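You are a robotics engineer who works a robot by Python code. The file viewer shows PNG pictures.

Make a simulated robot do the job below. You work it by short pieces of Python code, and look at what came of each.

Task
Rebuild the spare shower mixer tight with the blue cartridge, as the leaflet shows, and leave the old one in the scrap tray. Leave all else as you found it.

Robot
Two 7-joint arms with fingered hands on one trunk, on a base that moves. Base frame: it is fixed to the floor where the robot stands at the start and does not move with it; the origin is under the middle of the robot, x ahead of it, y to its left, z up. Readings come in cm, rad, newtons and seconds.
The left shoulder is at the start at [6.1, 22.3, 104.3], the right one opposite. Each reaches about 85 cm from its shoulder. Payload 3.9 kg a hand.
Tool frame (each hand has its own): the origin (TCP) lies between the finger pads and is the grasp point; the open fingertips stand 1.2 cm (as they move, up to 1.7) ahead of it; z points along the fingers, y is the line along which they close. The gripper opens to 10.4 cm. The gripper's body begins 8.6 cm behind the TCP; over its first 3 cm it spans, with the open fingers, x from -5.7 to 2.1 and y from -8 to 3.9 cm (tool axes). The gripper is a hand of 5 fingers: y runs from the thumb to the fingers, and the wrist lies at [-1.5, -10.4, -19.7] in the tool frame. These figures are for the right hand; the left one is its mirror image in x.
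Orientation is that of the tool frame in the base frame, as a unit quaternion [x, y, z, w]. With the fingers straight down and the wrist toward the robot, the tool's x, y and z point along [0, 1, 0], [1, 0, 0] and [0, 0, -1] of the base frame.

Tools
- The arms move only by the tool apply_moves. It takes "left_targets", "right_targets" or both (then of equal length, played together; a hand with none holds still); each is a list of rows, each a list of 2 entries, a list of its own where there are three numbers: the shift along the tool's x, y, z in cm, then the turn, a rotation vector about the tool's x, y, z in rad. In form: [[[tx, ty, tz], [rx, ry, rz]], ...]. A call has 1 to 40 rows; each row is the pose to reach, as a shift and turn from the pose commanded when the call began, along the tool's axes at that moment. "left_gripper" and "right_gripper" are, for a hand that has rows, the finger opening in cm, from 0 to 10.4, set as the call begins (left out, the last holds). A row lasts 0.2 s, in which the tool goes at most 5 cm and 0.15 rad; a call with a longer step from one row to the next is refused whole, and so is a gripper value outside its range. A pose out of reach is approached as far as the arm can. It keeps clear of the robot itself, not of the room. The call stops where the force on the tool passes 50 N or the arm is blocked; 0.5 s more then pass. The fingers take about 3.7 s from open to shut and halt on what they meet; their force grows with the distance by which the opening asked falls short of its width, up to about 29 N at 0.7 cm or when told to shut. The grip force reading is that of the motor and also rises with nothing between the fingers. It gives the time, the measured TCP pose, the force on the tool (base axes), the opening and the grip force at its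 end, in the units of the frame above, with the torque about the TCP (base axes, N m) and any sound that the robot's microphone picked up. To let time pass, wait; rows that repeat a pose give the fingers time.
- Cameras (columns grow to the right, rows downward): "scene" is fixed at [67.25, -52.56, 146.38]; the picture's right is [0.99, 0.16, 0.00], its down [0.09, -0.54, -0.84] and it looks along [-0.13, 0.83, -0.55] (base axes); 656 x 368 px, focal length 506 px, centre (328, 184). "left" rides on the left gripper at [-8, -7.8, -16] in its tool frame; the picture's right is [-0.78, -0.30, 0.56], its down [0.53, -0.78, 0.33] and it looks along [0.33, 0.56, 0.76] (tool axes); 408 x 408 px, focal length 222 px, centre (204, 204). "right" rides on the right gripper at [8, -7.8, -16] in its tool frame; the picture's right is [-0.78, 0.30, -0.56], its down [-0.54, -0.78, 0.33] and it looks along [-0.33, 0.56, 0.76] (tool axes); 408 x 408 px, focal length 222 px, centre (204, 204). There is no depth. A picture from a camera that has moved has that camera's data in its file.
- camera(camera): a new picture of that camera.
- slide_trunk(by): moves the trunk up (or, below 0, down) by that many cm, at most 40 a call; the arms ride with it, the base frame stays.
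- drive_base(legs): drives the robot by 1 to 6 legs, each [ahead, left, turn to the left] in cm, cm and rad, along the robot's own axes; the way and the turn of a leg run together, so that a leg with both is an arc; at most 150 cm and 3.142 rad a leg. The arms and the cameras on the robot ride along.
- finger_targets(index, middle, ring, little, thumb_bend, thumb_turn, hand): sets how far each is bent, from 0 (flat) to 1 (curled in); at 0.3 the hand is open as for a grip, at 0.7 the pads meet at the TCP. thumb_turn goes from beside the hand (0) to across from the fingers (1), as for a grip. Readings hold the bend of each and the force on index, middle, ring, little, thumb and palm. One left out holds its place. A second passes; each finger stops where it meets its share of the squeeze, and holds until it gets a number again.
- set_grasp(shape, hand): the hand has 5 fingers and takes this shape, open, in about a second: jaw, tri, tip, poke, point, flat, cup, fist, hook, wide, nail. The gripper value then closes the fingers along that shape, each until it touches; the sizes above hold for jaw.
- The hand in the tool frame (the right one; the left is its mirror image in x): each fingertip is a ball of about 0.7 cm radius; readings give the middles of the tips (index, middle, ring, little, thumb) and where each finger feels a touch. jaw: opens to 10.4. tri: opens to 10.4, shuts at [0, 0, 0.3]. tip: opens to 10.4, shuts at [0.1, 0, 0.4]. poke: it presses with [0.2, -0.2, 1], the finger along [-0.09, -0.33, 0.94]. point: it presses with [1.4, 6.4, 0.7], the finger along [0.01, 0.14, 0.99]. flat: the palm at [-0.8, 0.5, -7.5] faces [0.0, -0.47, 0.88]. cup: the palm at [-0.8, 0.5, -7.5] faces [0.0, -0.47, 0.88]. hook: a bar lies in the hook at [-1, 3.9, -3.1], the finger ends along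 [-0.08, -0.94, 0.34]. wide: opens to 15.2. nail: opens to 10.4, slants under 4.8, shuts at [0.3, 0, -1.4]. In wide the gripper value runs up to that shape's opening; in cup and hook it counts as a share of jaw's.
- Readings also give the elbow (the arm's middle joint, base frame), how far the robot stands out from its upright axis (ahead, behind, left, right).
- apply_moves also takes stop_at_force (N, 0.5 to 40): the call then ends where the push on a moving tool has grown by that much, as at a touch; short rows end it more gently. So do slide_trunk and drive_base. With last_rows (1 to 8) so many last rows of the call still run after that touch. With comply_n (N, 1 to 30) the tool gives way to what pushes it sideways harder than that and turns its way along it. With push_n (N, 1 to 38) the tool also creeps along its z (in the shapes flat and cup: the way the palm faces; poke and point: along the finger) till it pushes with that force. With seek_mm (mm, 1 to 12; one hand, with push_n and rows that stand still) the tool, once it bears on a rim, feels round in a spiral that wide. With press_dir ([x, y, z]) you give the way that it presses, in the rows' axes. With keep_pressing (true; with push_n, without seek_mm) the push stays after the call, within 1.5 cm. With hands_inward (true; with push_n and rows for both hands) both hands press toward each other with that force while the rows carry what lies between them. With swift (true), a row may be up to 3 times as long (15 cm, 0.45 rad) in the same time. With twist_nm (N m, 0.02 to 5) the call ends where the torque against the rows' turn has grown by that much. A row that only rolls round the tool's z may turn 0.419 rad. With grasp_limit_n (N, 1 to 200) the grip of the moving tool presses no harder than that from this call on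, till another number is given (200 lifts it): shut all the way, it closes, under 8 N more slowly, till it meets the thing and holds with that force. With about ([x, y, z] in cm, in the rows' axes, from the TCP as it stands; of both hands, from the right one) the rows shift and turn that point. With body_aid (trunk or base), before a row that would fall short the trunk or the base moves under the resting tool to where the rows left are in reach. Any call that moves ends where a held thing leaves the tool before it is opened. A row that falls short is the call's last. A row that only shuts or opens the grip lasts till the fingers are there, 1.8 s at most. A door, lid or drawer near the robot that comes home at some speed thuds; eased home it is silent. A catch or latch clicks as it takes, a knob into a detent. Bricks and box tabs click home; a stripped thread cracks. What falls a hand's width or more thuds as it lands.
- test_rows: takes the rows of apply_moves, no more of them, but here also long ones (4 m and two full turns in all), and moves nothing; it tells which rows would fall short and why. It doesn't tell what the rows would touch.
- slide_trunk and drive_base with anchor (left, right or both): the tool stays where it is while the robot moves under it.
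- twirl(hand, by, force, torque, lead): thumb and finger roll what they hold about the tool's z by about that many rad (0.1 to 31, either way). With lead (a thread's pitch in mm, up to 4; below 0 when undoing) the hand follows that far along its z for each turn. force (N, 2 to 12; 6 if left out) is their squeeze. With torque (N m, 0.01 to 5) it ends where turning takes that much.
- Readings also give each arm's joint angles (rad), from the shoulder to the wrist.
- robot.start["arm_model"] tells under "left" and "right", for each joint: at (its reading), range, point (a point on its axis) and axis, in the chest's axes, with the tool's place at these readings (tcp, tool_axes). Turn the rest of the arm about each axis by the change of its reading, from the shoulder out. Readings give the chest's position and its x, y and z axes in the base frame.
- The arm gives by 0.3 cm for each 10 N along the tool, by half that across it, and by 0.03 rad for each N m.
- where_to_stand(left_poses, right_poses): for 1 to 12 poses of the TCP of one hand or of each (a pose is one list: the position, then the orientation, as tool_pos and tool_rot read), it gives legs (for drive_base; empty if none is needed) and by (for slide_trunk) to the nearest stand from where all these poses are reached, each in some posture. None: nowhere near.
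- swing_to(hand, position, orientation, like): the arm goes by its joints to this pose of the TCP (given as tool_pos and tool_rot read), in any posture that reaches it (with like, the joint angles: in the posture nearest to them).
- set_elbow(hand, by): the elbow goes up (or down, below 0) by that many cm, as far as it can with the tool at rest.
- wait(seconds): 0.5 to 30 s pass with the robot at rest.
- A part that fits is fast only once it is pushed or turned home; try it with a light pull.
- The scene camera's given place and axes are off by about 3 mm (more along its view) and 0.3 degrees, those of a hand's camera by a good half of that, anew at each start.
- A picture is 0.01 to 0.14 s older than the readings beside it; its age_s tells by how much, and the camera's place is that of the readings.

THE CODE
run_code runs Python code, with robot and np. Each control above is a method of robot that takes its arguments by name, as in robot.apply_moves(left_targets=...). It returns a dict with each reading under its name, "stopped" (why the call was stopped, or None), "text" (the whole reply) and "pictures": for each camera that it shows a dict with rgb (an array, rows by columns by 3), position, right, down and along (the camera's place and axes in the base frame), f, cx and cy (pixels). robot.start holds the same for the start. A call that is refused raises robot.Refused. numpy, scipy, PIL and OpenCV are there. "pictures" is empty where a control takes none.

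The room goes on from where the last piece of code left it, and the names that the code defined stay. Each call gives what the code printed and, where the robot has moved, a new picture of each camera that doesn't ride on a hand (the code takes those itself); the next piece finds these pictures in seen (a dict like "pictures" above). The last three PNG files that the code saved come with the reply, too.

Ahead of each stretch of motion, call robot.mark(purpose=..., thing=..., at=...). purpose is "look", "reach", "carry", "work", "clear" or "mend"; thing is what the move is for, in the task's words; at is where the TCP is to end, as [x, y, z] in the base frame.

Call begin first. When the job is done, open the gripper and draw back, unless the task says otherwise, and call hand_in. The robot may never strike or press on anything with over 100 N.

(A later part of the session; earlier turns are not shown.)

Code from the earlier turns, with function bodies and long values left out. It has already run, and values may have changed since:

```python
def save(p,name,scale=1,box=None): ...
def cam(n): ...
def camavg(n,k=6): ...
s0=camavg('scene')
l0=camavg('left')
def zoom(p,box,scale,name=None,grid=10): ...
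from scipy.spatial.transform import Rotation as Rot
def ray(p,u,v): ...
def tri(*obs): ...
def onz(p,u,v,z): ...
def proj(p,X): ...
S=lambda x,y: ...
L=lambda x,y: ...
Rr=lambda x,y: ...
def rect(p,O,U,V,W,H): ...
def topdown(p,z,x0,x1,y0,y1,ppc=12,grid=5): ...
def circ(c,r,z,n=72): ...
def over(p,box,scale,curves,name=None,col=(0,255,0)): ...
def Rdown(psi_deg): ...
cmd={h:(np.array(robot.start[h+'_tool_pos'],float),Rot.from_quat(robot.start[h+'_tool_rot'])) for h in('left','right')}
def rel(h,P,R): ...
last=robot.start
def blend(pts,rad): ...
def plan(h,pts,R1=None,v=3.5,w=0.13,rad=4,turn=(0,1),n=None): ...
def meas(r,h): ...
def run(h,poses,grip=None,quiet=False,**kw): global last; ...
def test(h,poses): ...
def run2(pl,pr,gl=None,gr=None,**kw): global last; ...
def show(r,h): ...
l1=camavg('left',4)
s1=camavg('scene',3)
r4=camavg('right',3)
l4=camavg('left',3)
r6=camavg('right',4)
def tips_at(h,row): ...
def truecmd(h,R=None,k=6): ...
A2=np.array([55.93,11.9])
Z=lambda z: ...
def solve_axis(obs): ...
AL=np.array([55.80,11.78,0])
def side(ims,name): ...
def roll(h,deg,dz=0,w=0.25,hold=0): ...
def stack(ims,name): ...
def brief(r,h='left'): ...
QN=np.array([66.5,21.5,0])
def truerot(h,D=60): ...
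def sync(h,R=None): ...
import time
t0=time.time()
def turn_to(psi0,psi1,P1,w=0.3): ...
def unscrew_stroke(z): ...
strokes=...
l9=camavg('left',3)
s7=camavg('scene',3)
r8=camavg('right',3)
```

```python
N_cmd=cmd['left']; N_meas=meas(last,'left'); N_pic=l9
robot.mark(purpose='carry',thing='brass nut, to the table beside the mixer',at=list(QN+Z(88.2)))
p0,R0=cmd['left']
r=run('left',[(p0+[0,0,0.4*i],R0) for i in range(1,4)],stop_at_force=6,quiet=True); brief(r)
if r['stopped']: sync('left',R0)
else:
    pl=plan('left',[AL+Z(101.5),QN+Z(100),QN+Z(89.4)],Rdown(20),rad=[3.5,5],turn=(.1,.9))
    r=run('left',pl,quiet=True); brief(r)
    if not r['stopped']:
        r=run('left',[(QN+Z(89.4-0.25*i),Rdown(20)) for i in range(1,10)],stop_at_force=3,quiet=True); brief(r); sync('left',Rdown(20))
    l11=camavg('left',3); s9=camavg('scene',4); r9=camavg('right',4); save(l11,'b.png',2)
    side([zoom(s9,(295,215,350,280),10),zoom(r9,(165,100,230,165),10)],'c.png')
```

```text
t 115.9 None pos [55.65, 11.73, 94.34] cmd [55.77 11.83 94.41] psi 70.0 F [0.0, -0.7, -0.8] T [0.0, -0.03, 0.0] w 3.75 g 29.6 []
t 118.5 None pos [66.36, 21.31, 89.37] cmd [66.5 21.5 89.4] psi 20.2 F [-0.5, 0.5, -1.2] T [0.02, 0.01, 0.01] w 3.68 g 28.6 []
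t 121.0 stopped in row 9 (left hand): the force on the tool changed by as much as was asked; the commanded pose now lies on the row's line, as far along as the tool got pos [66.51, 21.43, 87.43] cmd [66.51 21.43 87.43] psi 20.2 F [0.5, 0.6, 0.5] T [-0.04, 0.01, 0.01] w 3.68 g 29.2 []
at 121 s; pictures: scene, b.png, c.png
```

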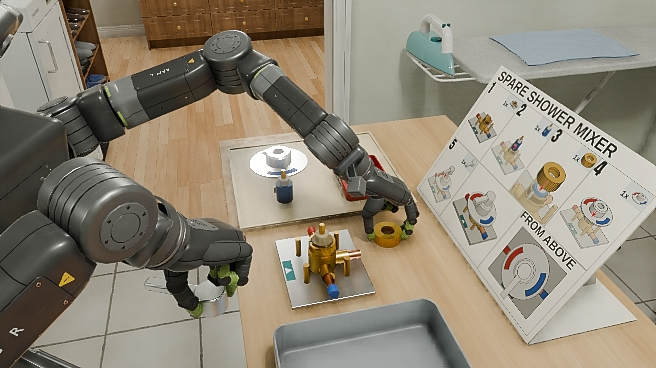

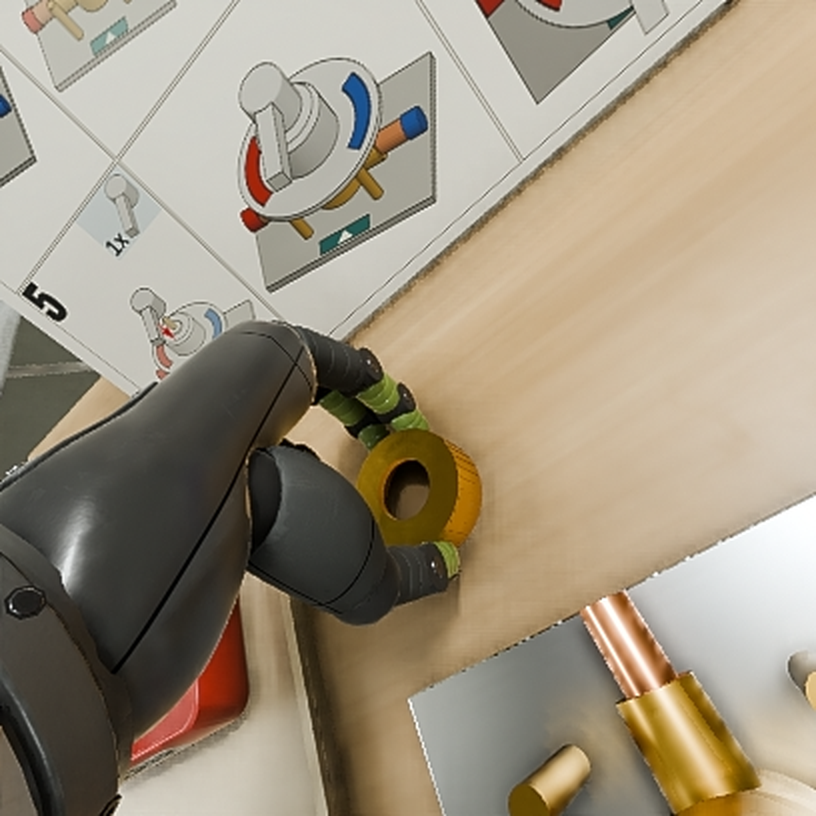

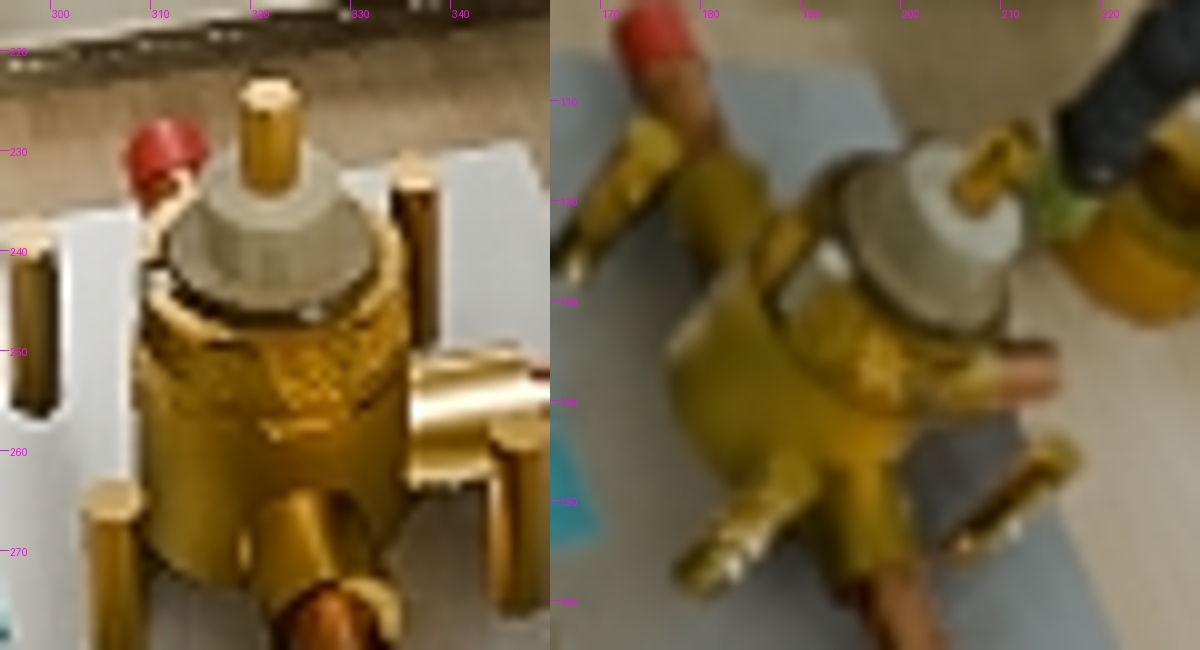

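```python
QN_cmd=cmd['left']; QN_meas=meas(last,'left'); print(QN_cmd[0])
def ball(p,c,r):
    d=c-p['position']; d/=np.linalg.norm(d); a=np.cross(d,[0,0,1]); a/=np.linalg.norm(a); b=np.cross(d,a)
    t=np.linspace(0,2*np.pi,40)[:,None]; return c+r*(np.cos(t)*a+np.sin(t)*b)
P1=np.array([55.74,11.63,97.83]); T1=P1+Rdown(-14.8).apply([[-0.83,4.47,0.4],[0.83,4.5,0.41],[0,-4.56,0.28]])
a=over(l1,(165,185,245,320),6,[ball(l1,c,.7) for c in T1]+list(T1))
b=over(s1,(280,190,370,245),8,[ball(s1,c,.7) for c in T1]+list(T1))
c=over(r4,(185,75,255,135),8,[ball(r4,c,.7) for c in T1]+list(T1))
side([a,b],'a.png'); c.save('b.png')
cur=[circ(A2,.48,95.25),circ(A2,1.1,93.5),circ(A2,1.1,92.3),circ(A2,1.7,92.3),circ(A2,2.15,92.0)]
side([over(s9,(295,215,350,280),10,cur),over(r9,(165,100,230,165),10,cur)],'c.png')
```

```text
[66.46886089 21.48895032 87.40320308]
at 121 s; pictures: a.png, b.png, c.png
```

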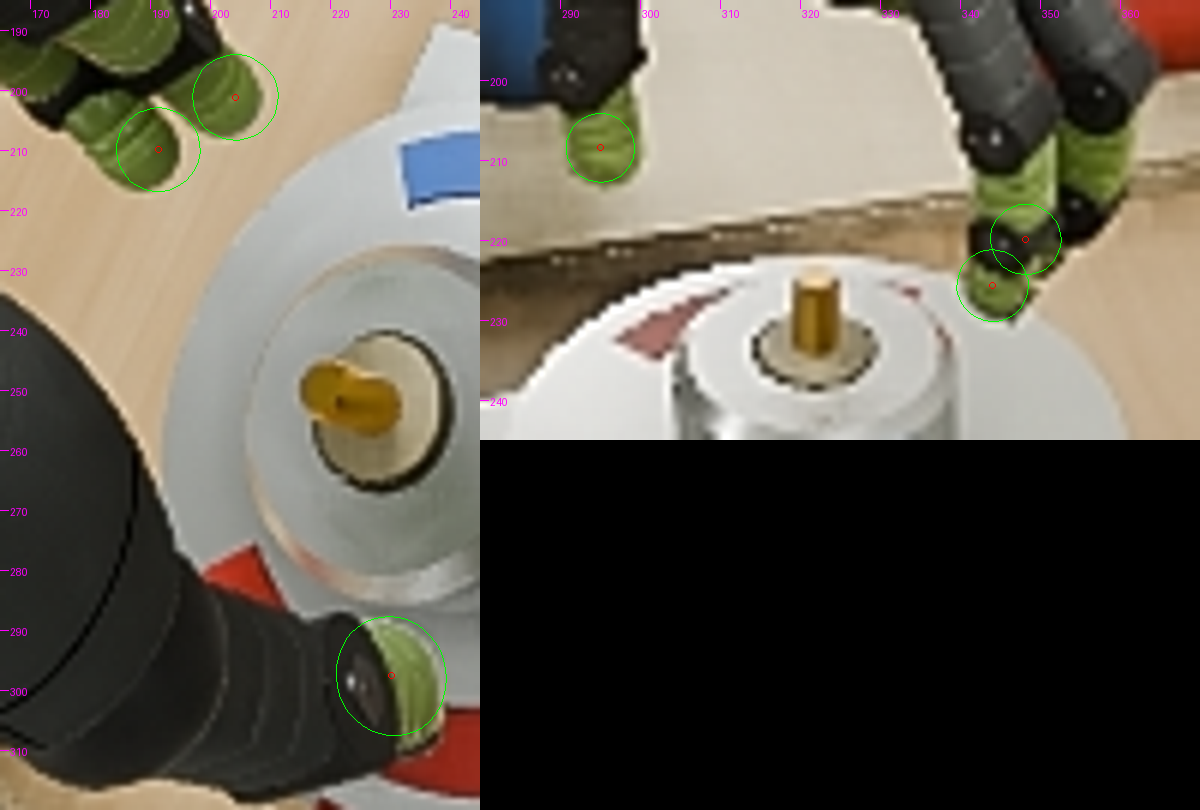

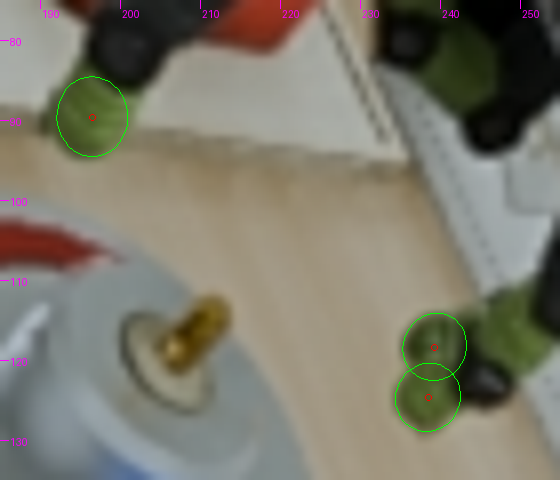

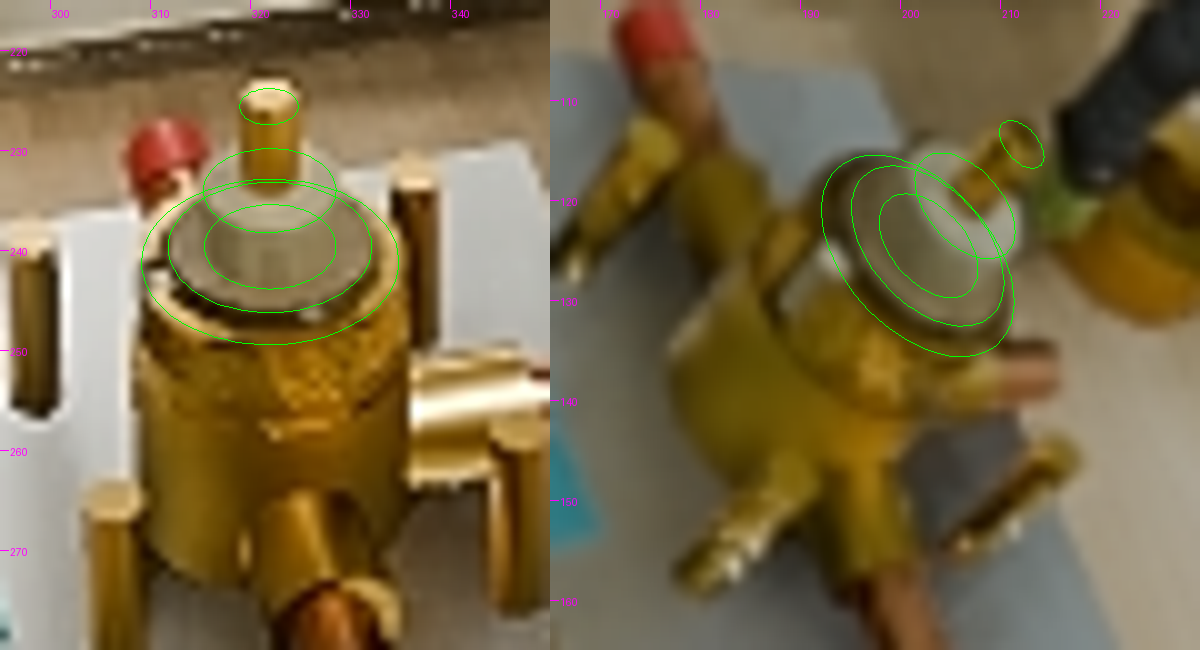

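```python
Rk=Rdown(-20)
robot.mark(purpose='clear',thing='brass nut',at=list(QN_cmd[0]+Z(8)))
r=run('left',[cmd['left']],grip=6.4,quiet=True)
robot.mark(purpose='reach',thing='old cartridge',at=list(AL+Z(93.5)))
r=run('left',plan('left',[QN+Z(100.5),AL+Z(100.5),AL+Z(97.5)],Rk,rad=[7,3],turn=(.15,.95)),quiet=True); brief(r)
l12=camavg('left',4)
r=run('left',plan('left',[AL+Z(93.55)],v=1.2),grip=3.2,stop_at_force=5)
if r['stopped']: sync('left',Rk)
l13=camavg('left',4); s10=camavg('scene',3); r10=camavg('right',3)
side([zoom(l12,(195,210,285,300),7),zoom(l13,(170,200,260,290),7)],'a.png'); side([zoom(s10,(295,215,350,280),10),zoom(r10,(165,90,230,155),10)],'c.png')
```

```text
t 125.5 None pos [55.74, 11.66, 97.45] cmd [55.8  11.78 97.5 ] psi -19.8 F [-0.1, -0.7, -0.1] T [0.01, -0.02, -0.02] w 6.46 g 0.0 []
t 127.6 stopped: None
  tool_pos [55.82, 11.75, 93.54]
  wrist_force [-0.3, 0.0, -0.2]
  torque [0.01, -0.03, 0.03]
  width 3.3
  grip_force 0.0
  finger forces [0.0, 0.1, 0.1, 0.1, 0.0, 0.1]
  fingertips [[-0.92, 2.33, 0.37], [0.9, 2.28, 0.46], [2.49, -0.65, -5.5], [3.59, -0.81, -6.27], [0.02, -2.36, 0.32]]
  joint angles [2.155, 0.721, -1.799, 1.834, 1.398, -1.073, 0.85]
  psi -20.1 z [ 0.     0.003 -1.   ] cmd [55.8  11.78 93.55]
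  * left joints allow a turn about the tool's z of: [2.269, -2.793]
at 128 s; pictures: scene, a.png, c.png
```

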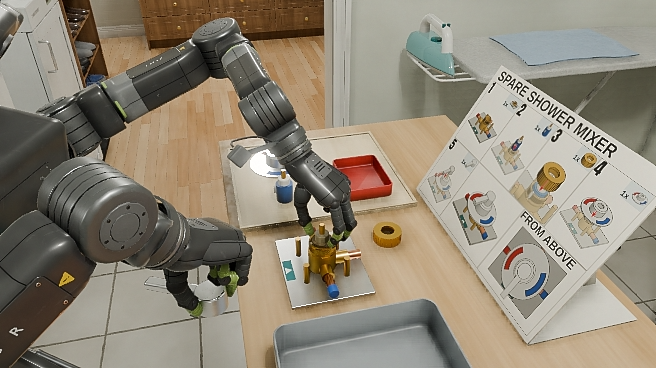

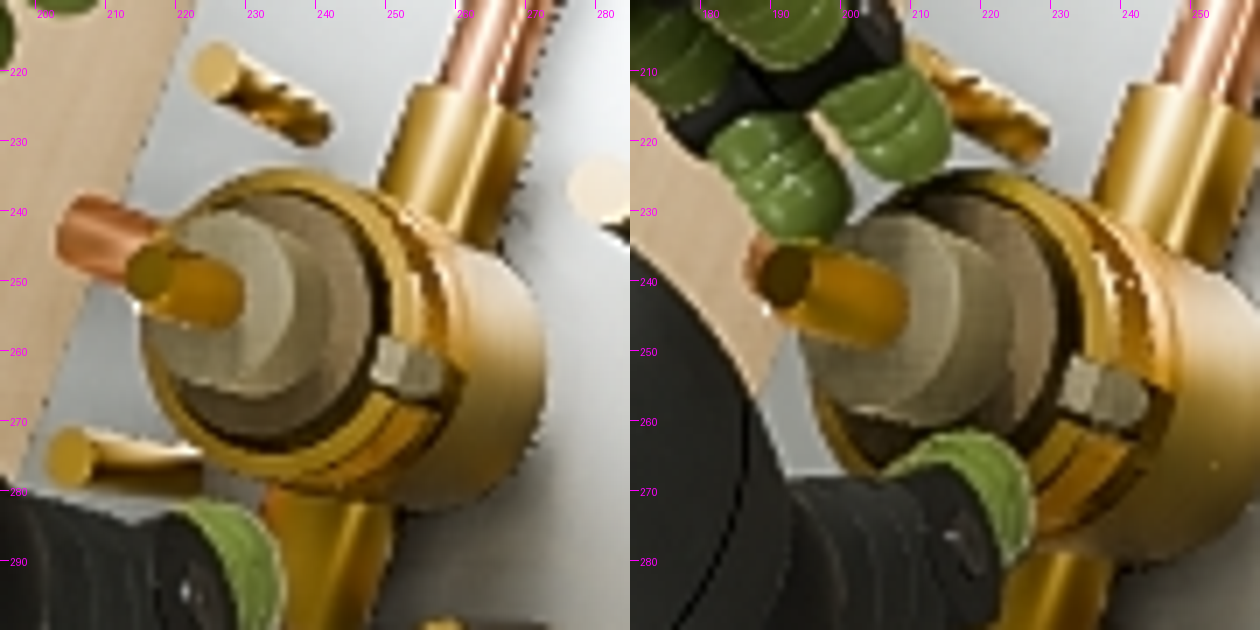

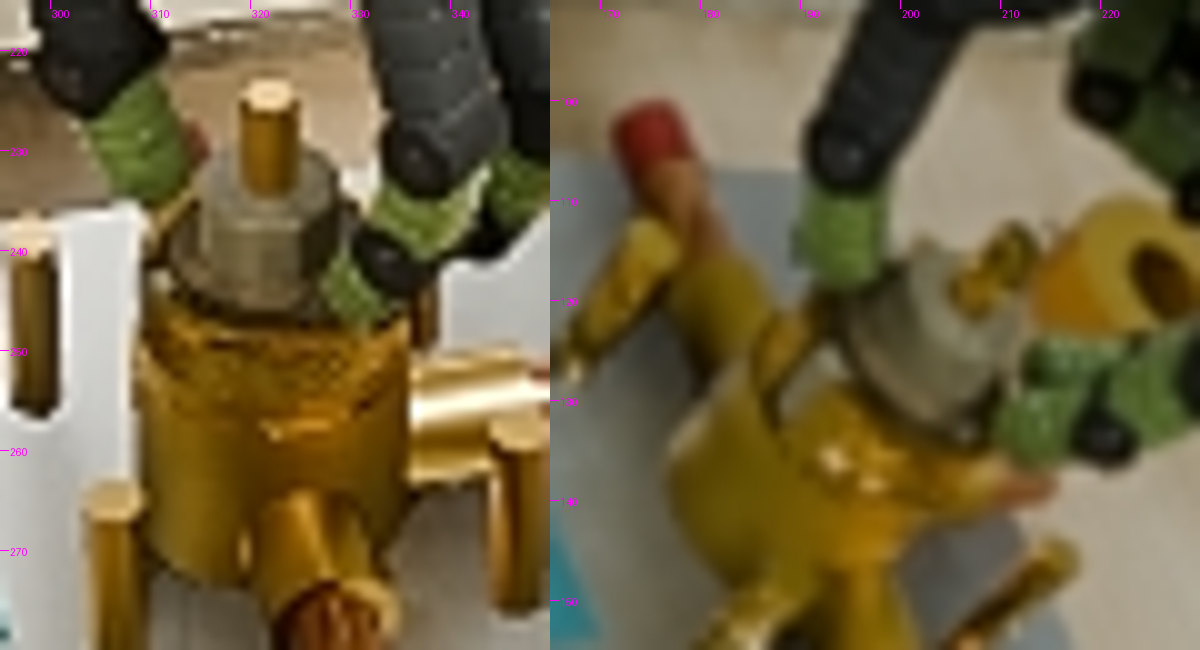

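```python
r=run('left',[cmd['left']]*2,grip=0.0)
K_cmd=cmd['left']; K_meas=meas(last,'left'); K_pic=camavg('left',4)
robot.mark(purpose='work',thing='pull the old cartridge out',at=list(AL+Z(100)))
r=run('left',plan('left',[AL+Z(94.75)],n=5),stop_at_force=25)
if r['stopped']: sync('left',Rk)
l14=camavg('left',4); s10=camavg('scene',3); r10=camavg('right',3)
side([zoom(K_pic,(170,200,260,290),7),zoom(l14,(170,200,260,290),7)],'a.png'); side([zoom(s10,(295,215,350,280),10),zoom(r10,(165,90,230,155),10)],'c.png')
```

```text
t 129.6 stopped: None
  tool_pos [55.79, 11.84, 93.7]
  wrist_force [2.1, 0.5, 3.7]
  torque [-0.04, -0.09, 0.02]
  width 1.46
  grip_force 29.5
  finger forces [15.7, 12.5, 0.0, 0.1, 26.5, 0.1]
  fingertips [[-0.99, 1.34, 0.5], [0.8, 1.48, 0.33], [2.45, -0.69, -6.13], [3.59, -0.7, -6.8], [-0.07, -1.6, 0.24]]
  joint angles [2.155, 0.724, -1.796, 1.836, 1.396, -1.07, 0.852]
  psi -20.2 z [ 0.008 -0.001 -1.   ] cmd [55.8  11.78 93.55]
  * left_mean force: [0.65, -0.63, 1.95]
  * left_touch: [[-0.73, 1.39, 1.0], [0.48, 1.08, 0.4], -, -, [0.04, -1.17, 0.19]]
  * left joints allow a turn about the tool's z of: [2.269, -2.793]
t 131.1 stopped: None
  tool_pos [55.79, 11.67, 94.71]
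  wrist_force [0.8, -1.4, -1.0]
  torque [-0.06, -0.07, 0.05]
  width 1.32
  grip_force 29.9
  finger forces [20.5, 17.4, 0.1, 0.0, 23.4, 0.0]
  fingertips [[-1.1, 1.01, 0.42], [0.96, 1.53, 0.3], [2.45, -0.5, -6.46], [3.68, -0.49, -6.98], [0.21, -1.44, 0.2]]
  joint angles [2.169, 0.719, -1.78, 1.824, 1.426, -1.093, 0.838]
  psi -20.0 z [-0.002 -0.001 -1.   ] cmd [55.8  11.78 94.75]
  * left_touch: [[-0.85, 0.89, 0.55], [0.66, 1.2, 0.38], -, -, [0.07, -1.04, 0.18]]
  * left joints allow a turn about the tool's z of: [2.269, -2.618]
at 131 s; pictures: scene, a.png, c.png
```

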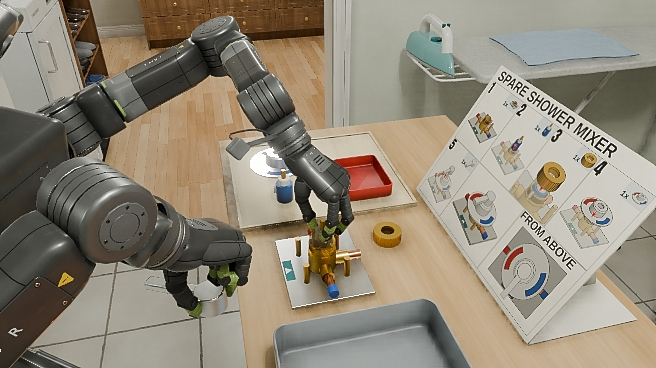

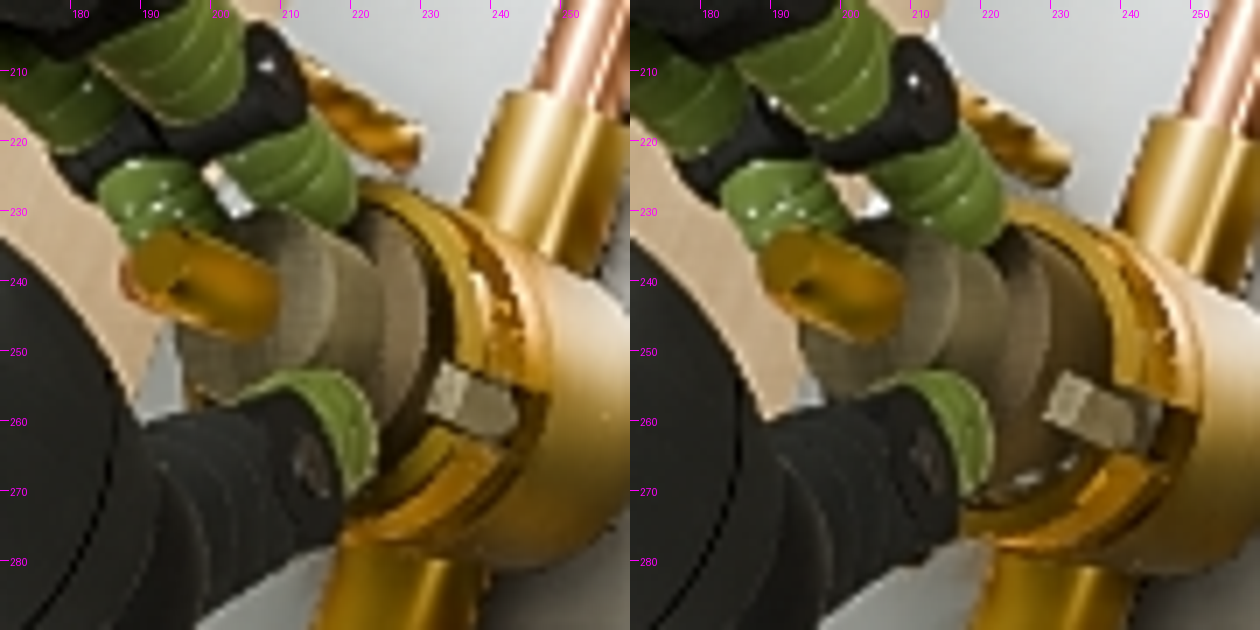

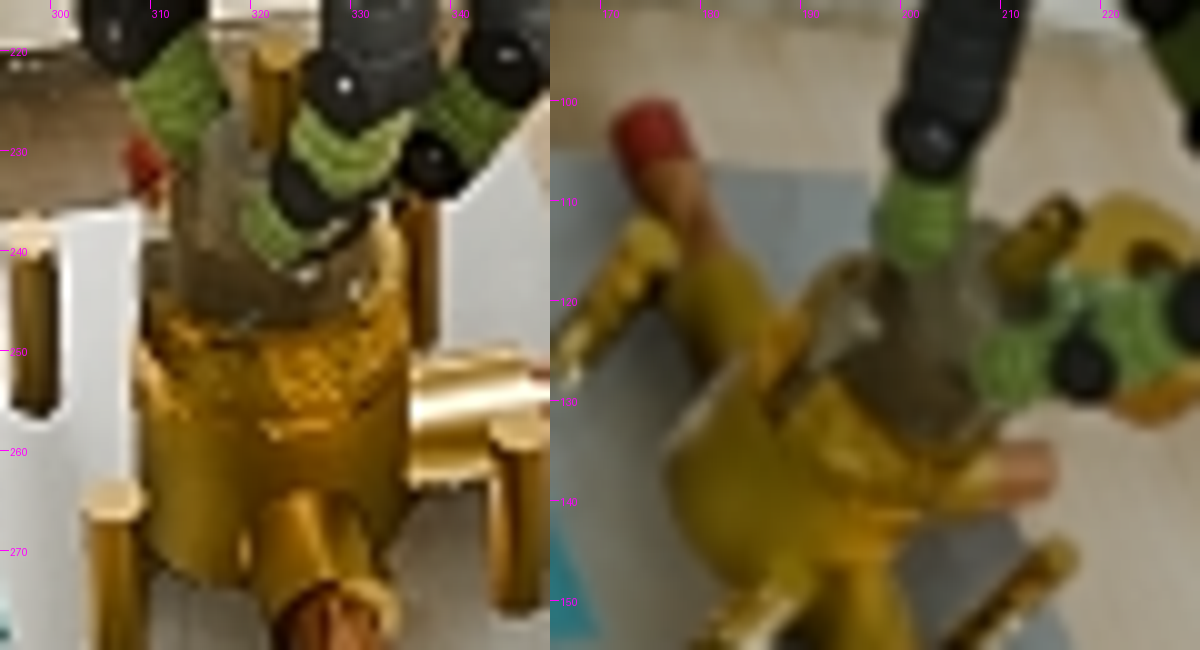

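```python
r=run('left',plan('left',[AL+Z(98.8)],n=6),stop_at_force=8,grasp_limit_n=12)
if r['stopped']: sync('left',Rk)
l15=camavg('left',4); s11=camavg('scene',3); r11=camavg('right',3)
side([zoom(l14,(170,200,260,290),7),zoom(l15,(170,200,280,290),7)],'a.png'); side([zoom(s11,(295,190,350,280),8),zoom(r11,(165,75,240,165),8)],'c.png')
```

```text
t 133.3 stopped: None
  tool_pos [55.65, 11.8, 98.85]
  wrist_force [-0.6, -0.3, -0.5]
  torque [0.0, 0.0, 0.0]
  width 1.61
  grip_force 12.0
  finger forces [8.6, 5.8, 0.0, 0.0, 10.0, 0.0]
  fingertips [[-0.92, 1.22, 0.43], [0.99, 1.39, 0.24], [2.45, -0.5, -6.46], [3.68, -0.49, -6.98], [-0.06, -1.83, 0.29]]
  joint angles [2.241, 0.703, -1.754, 1.77, 1.525, -1.147, 0.775]
  psi -20.1 z [-0.004 -0.001 -1.   ] cmd [55.8  11.78 98.8 ]
  * left_touch: [[-0.65, 0.91, 0.49], [0.63, 0.9, 0.11], -, -, [0.01, -1.28, 0.36]]
  * left joints allow a turn about the tool's z of: [2.094, -2.443]
at 133 s; pictures: scene, a.png, c.png
```

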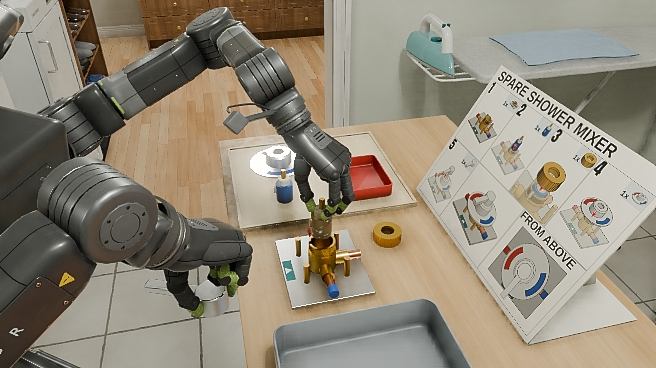

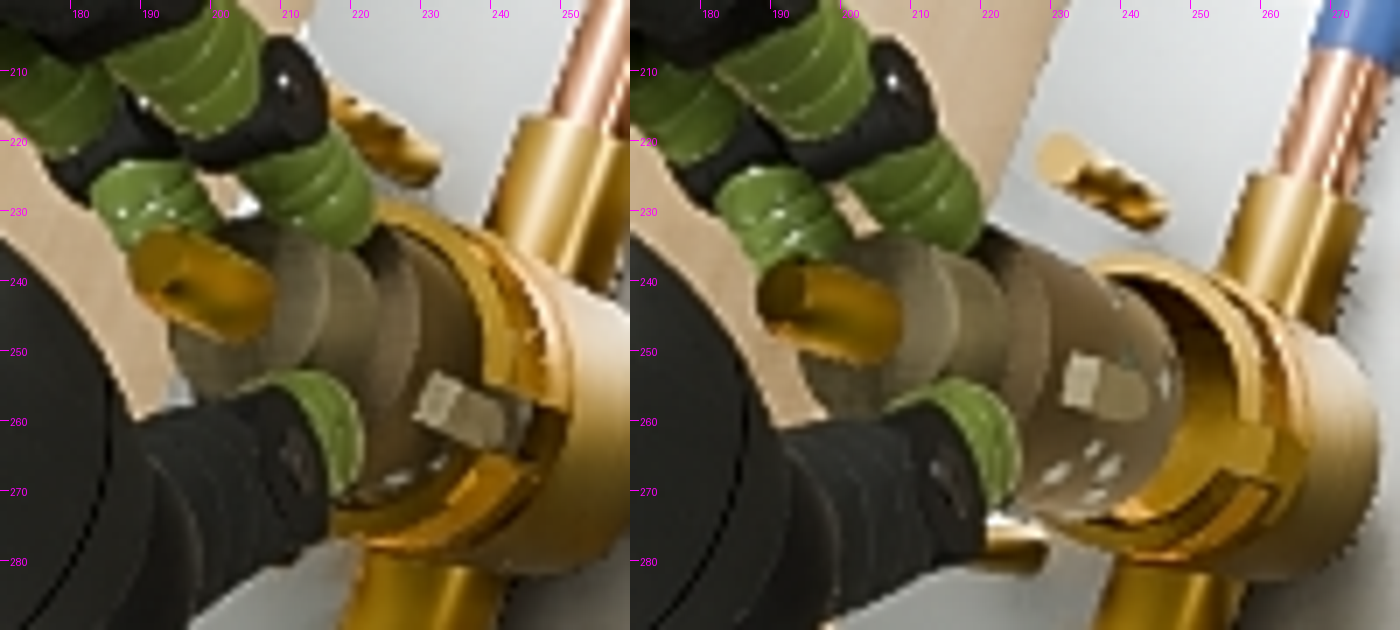

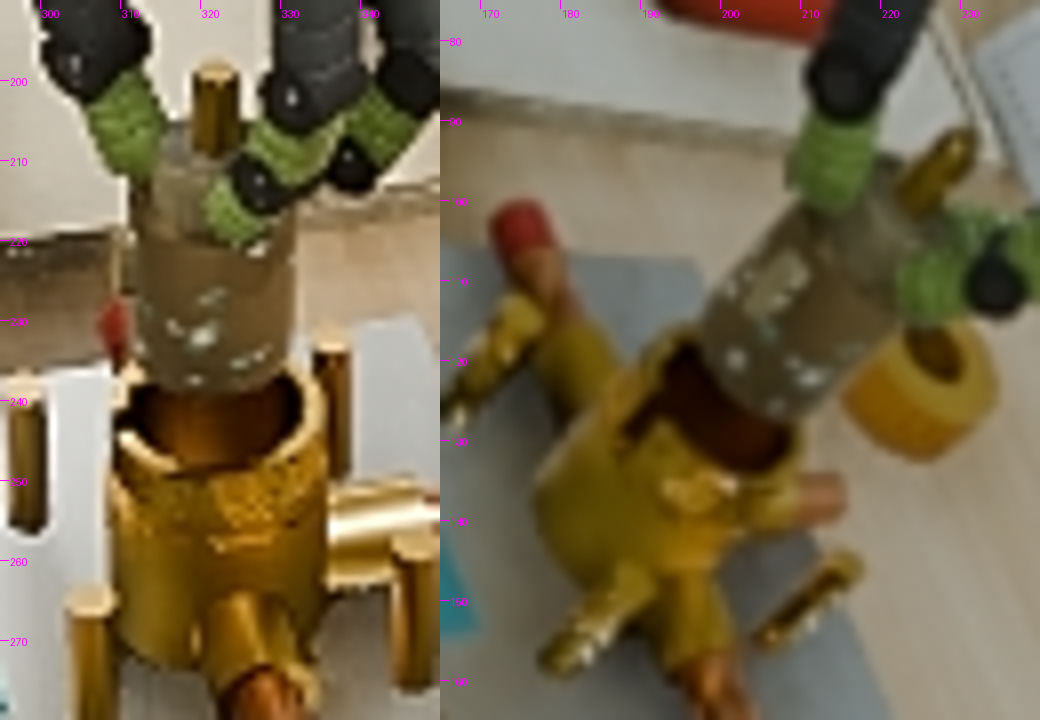

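```python
QS=np.array([60.2,39.2,0])
robot.mark(purpose='carry',thing='old cartridge, to the scrap tray',at=list(QS+Z(92.4)))
pl=plan('left',[AL+[0.5,3,101.5],QS+Z(101),QS+Z(93.6)],Rdown(0),rad=[3,4],v=3.2); test('left',pl)
r=run('left',pl,quiet=True); brief(r)
if not r['stopped']:
    r=run('left',[(QS+Z(93.6-0.25*i),Rdown(0)) for i in range(1,10)],stop_at_force=2,quiet=True); brief(r); sync('left',Rdown(0))
l16=camavg('left',4); s12=camavg('scene',4); r12=camavg('right',4); save(l16,'a.png',2)
side([zoom(s12,(295,215,350,280),10),zoom(r12,(165,100,230,165),10)],'c.png'); zoom(s12,(260,130,410,215),7,'b.png')
```

```text
15 rows: every row is in reach
left fingertips at the last pose, as now bent (base frame): [[61.4, 38.3, 93.2], [61.6, 40.2, 93.4], [59.7, 41.7, 100.1], [59.7, 42.9, 100.6], [58.4, 39.2, 93.3]]
t 137.5 None pos [60.23, 39.17, 93.59] cmd [60.2 39.2 93.6] psi 0.2 F [0.3, 0.2, -0.6] T [0.02, 0.03, -0.02] w 1.65 g 12.0 []
t 139.5 stopped in row 7 (left hand): the force on the tool changed by as much as was asked; the commanded pose now lies on the row's line, as far along as the tool got pos [60.27, 39.16, 92.38] cmd [60.27 39.16 92.38] psi 0.0 F [0.4, 0.6, -0.1] T [0.0, -0.04, 0.0] w 1.65 g 12.3 []
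at 139 s; pictures: scene, a.png, c.png, b.png
```

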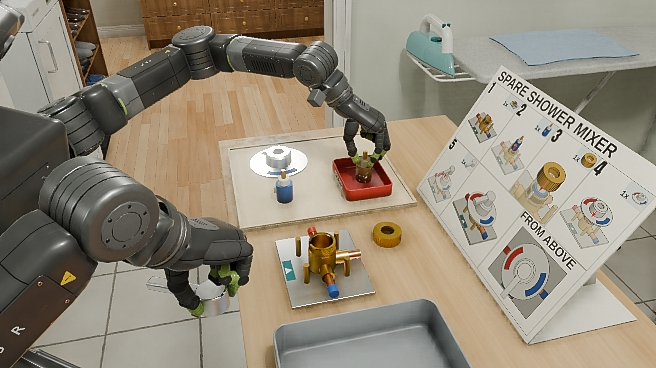

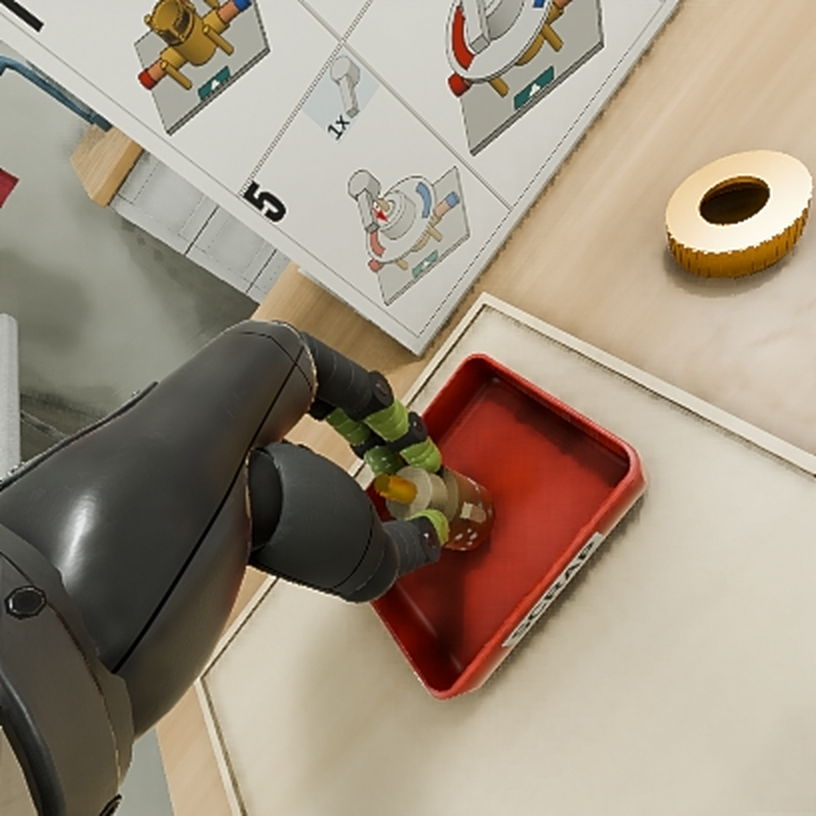

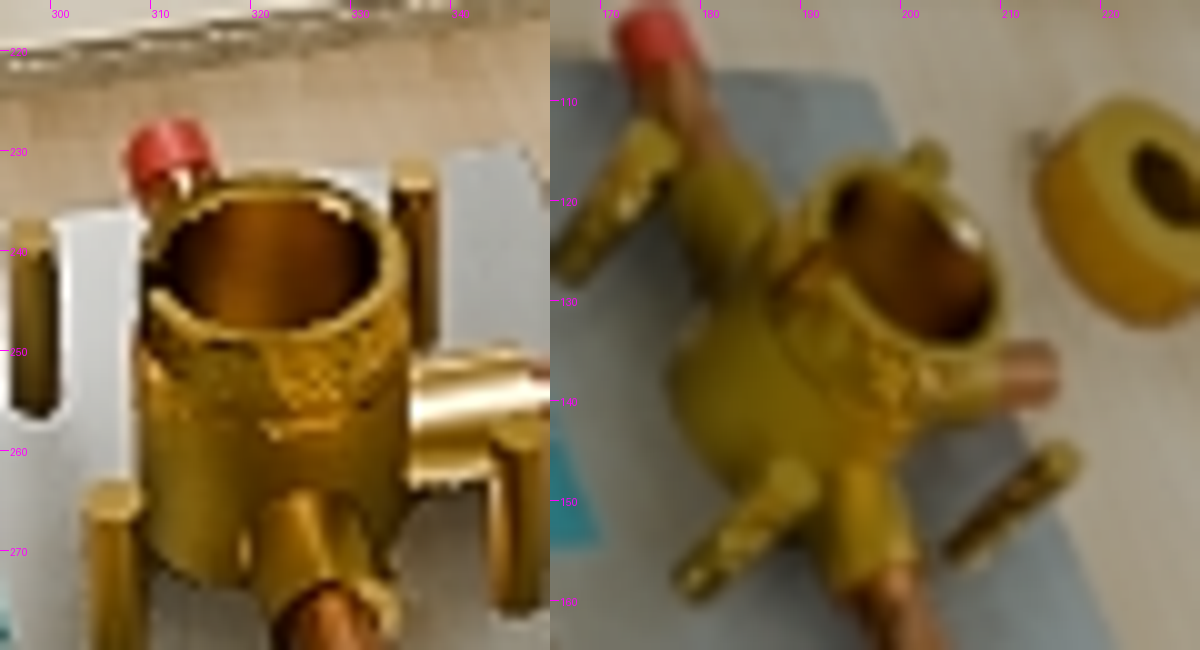

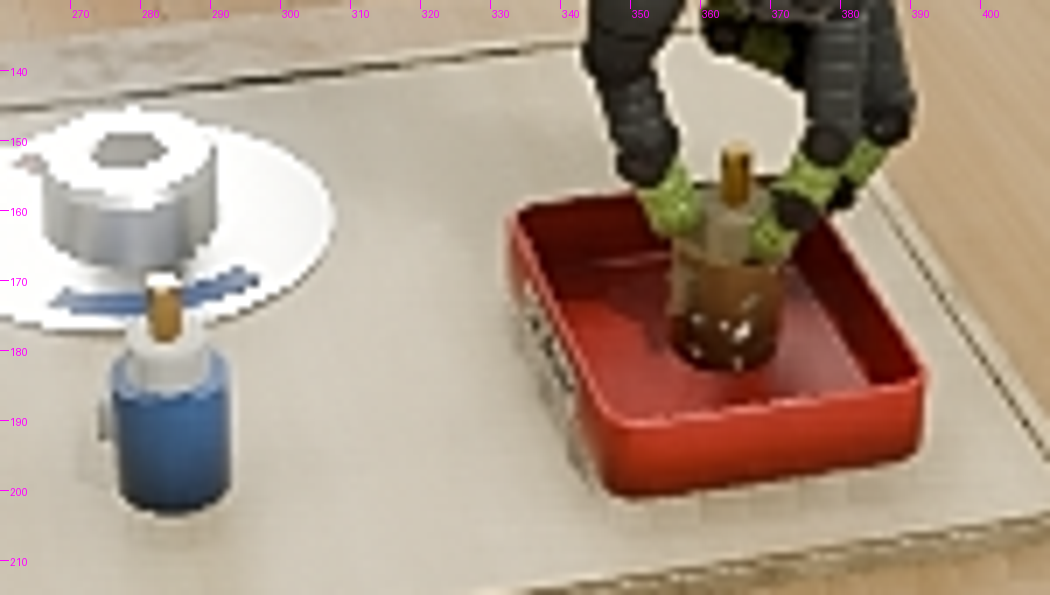

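```python
X,e=tri((l4,250+190/10,30+133/10),(s0,268+183/12,162+98/12),(r6,125+(675-390)/11,12+88/11),(l0,275+(950-780)/12,258+228/12)); print(X,e)
CBp=np.array([44.92,30.08,0])
robot.mark(purpose='clear',thing='old cartridge',at=list(QS+Z(98)))
r=run('left',[cmd['left']],grip=3.6,quiet=True)
robot.mark(purpose='reach',thing='blue cartridge',at=list(CBp+Z(92.2)))
r=run('left',plan('left',[QS+Z(99),CBp+Z(99),CBp+Z(96.1)],Rk,rad=[4,2.9],turn=(.15,.95),v=3),quiet=True); brief(r)
l17=camavg('left',4); s13=camavg('scene',3)
side([zoom(l12,(200,220,280,290),8),zoom(l17,(200,220,280,290),8)],'a.png'); zoom(s13,(260,130,410,215),7,'b.png')
```

```text
[44.86 29.99 93.84] [0.19, 0.22, 0.24, 0.11]
t 143.6 None pos [44.89, 29.92, 96.12] cmd [44.92 30.08 96.1 ] psi -19.8 F [0.3, 0.5, 0.3] T [0.0, -0.02, 0.05] w 3.68 g 0.2 []
at 144 s; pictures: scene, a.png, b.png
```

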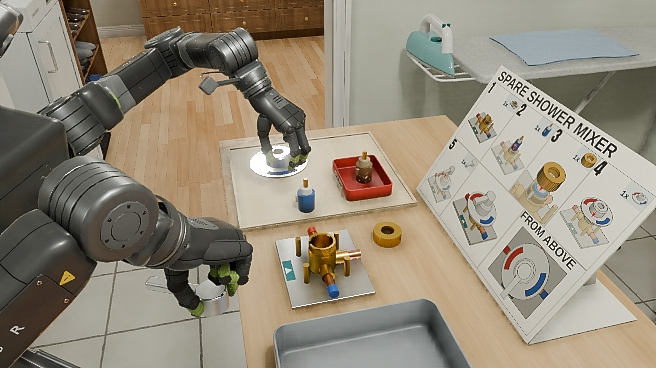

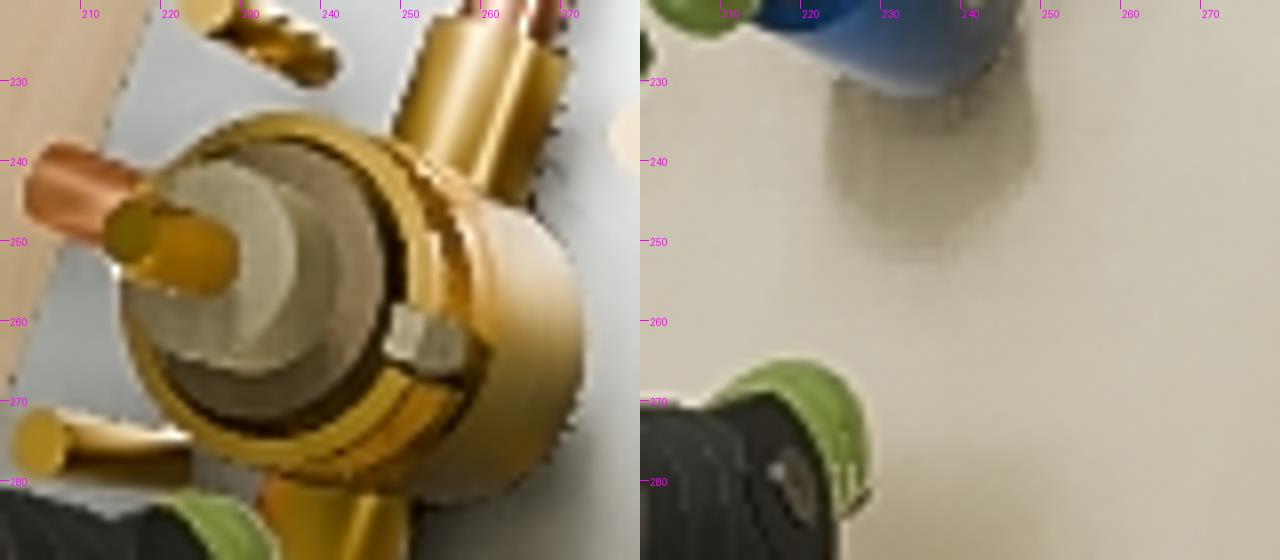

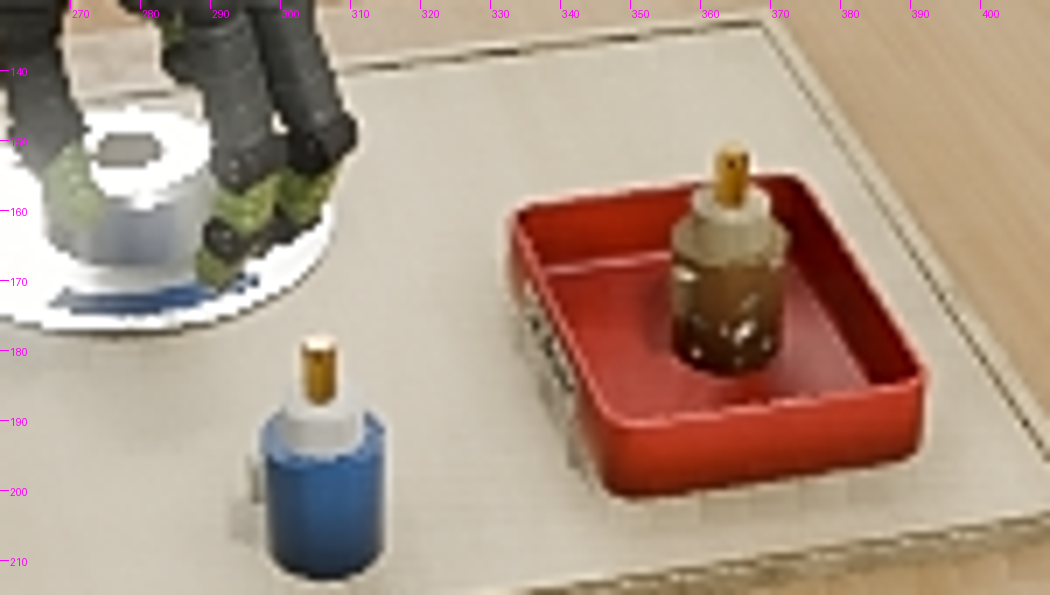

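```python
print(last['text'][-300:])
r13=camavg('right',4); l17=camavg('left',4); s13=camavg('scene',4)
save(l17,'a.png',2); side([zoom(l17,(180,165,265,245),8),zoom(r13,(140,10,200,90),8)],'b.png')
d=np.abs(s13['rgb'].astype(int)-s12['rgb']).max(2); save(np.clip(d*3,0,255).astype(np.uint8),'c.png',1.5)
print(onz(s13,260+319/7,130+342/7,93.75),onz(s0,268+183/12,162+98/12,93.75))
```

```text
llow a turn about the tool's z of: [3.316, -2.793]
trunk travel left (down, up): [-16.6, 22.6]
robot x, y, heading: [-0.26, -0.22, -0.001]
stands out: [53.5, 42.7, 61.1, 53.2]
chest position: [2.34, 0.11, 104.74]
chest axes: [[0.9834, -0.0001, -0.1813], [0.0, 1.0, -0.0006], [0.1813, 0.0006, 0.9834]]
[50.04 27.68 93.75] [45.06 30.11 93.75]
at 144 s; pictures: a.png, b.png, c.png
```

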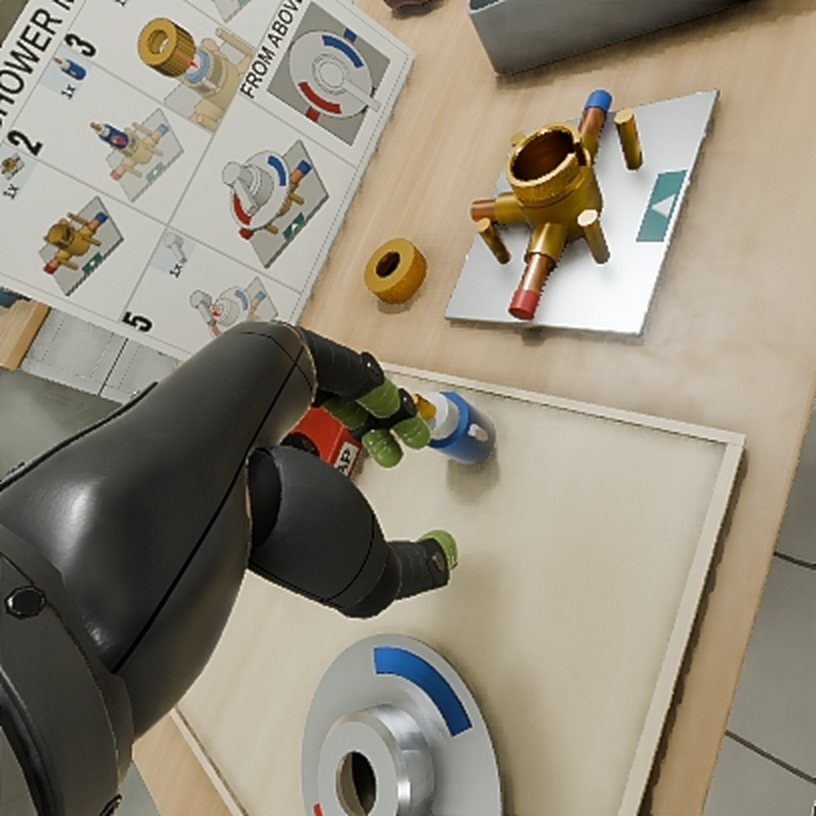

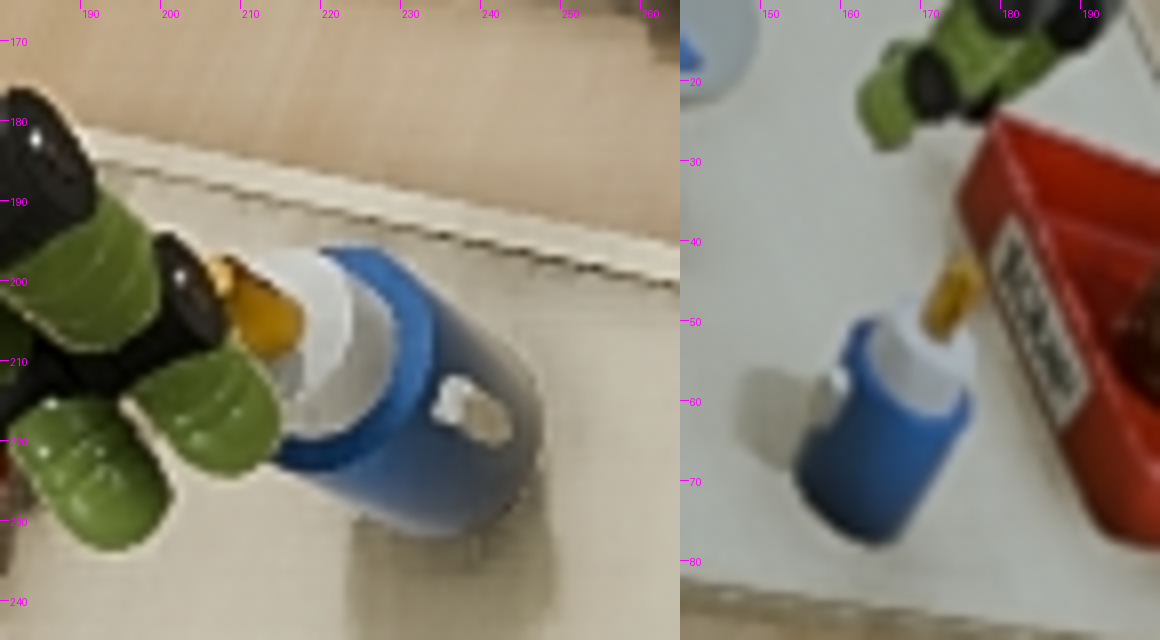

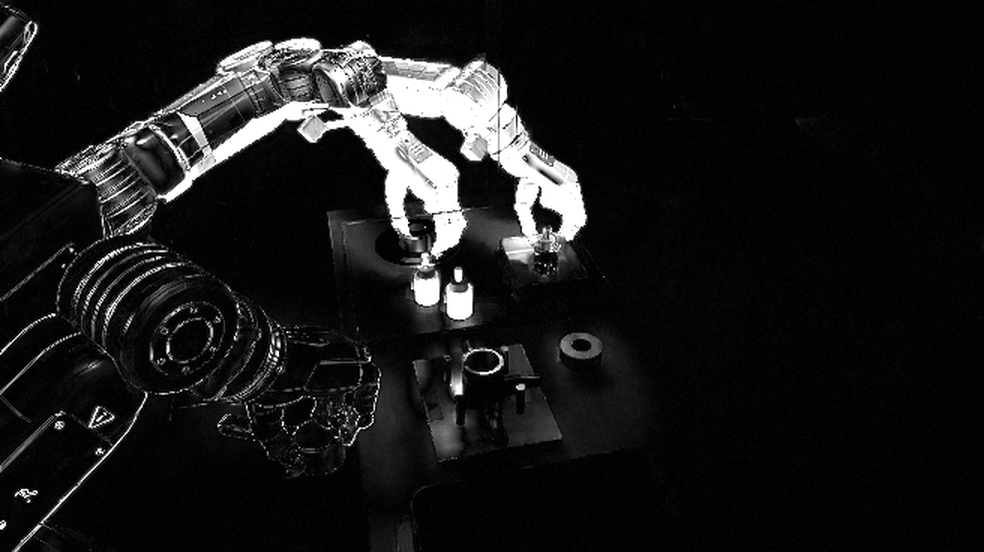

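```python
CBp=np.array([49.88,27.6,0])
robot.mark(purpose='reach',thing='blue cartridge at its new place',at=list(CBp+Z(92.2)))
r=run('left',plan('left',[CBp+Z(96.1)],v=2),quiet=True); brief(r)
l18=camavg('left',4); s13=camavg('scene',3)
side([zoom(l12,(200,220,280,290),8),zoom(l18,(200,220,280,290),8)],'a.png'); zoom(s13,(260,130,410,215),7,'b.png')
```

```text
t 145.0 None pos [49.84, 27.66, 96.08] cmd [49.88 27.6  96.1 ] psi -20.0 F [0.2, 0.1, 0.6] T [0.0, 0.01, 0.0] w 3.68 g 0.1 []
at 145 s; pictures: scene, a.png, b.png
```

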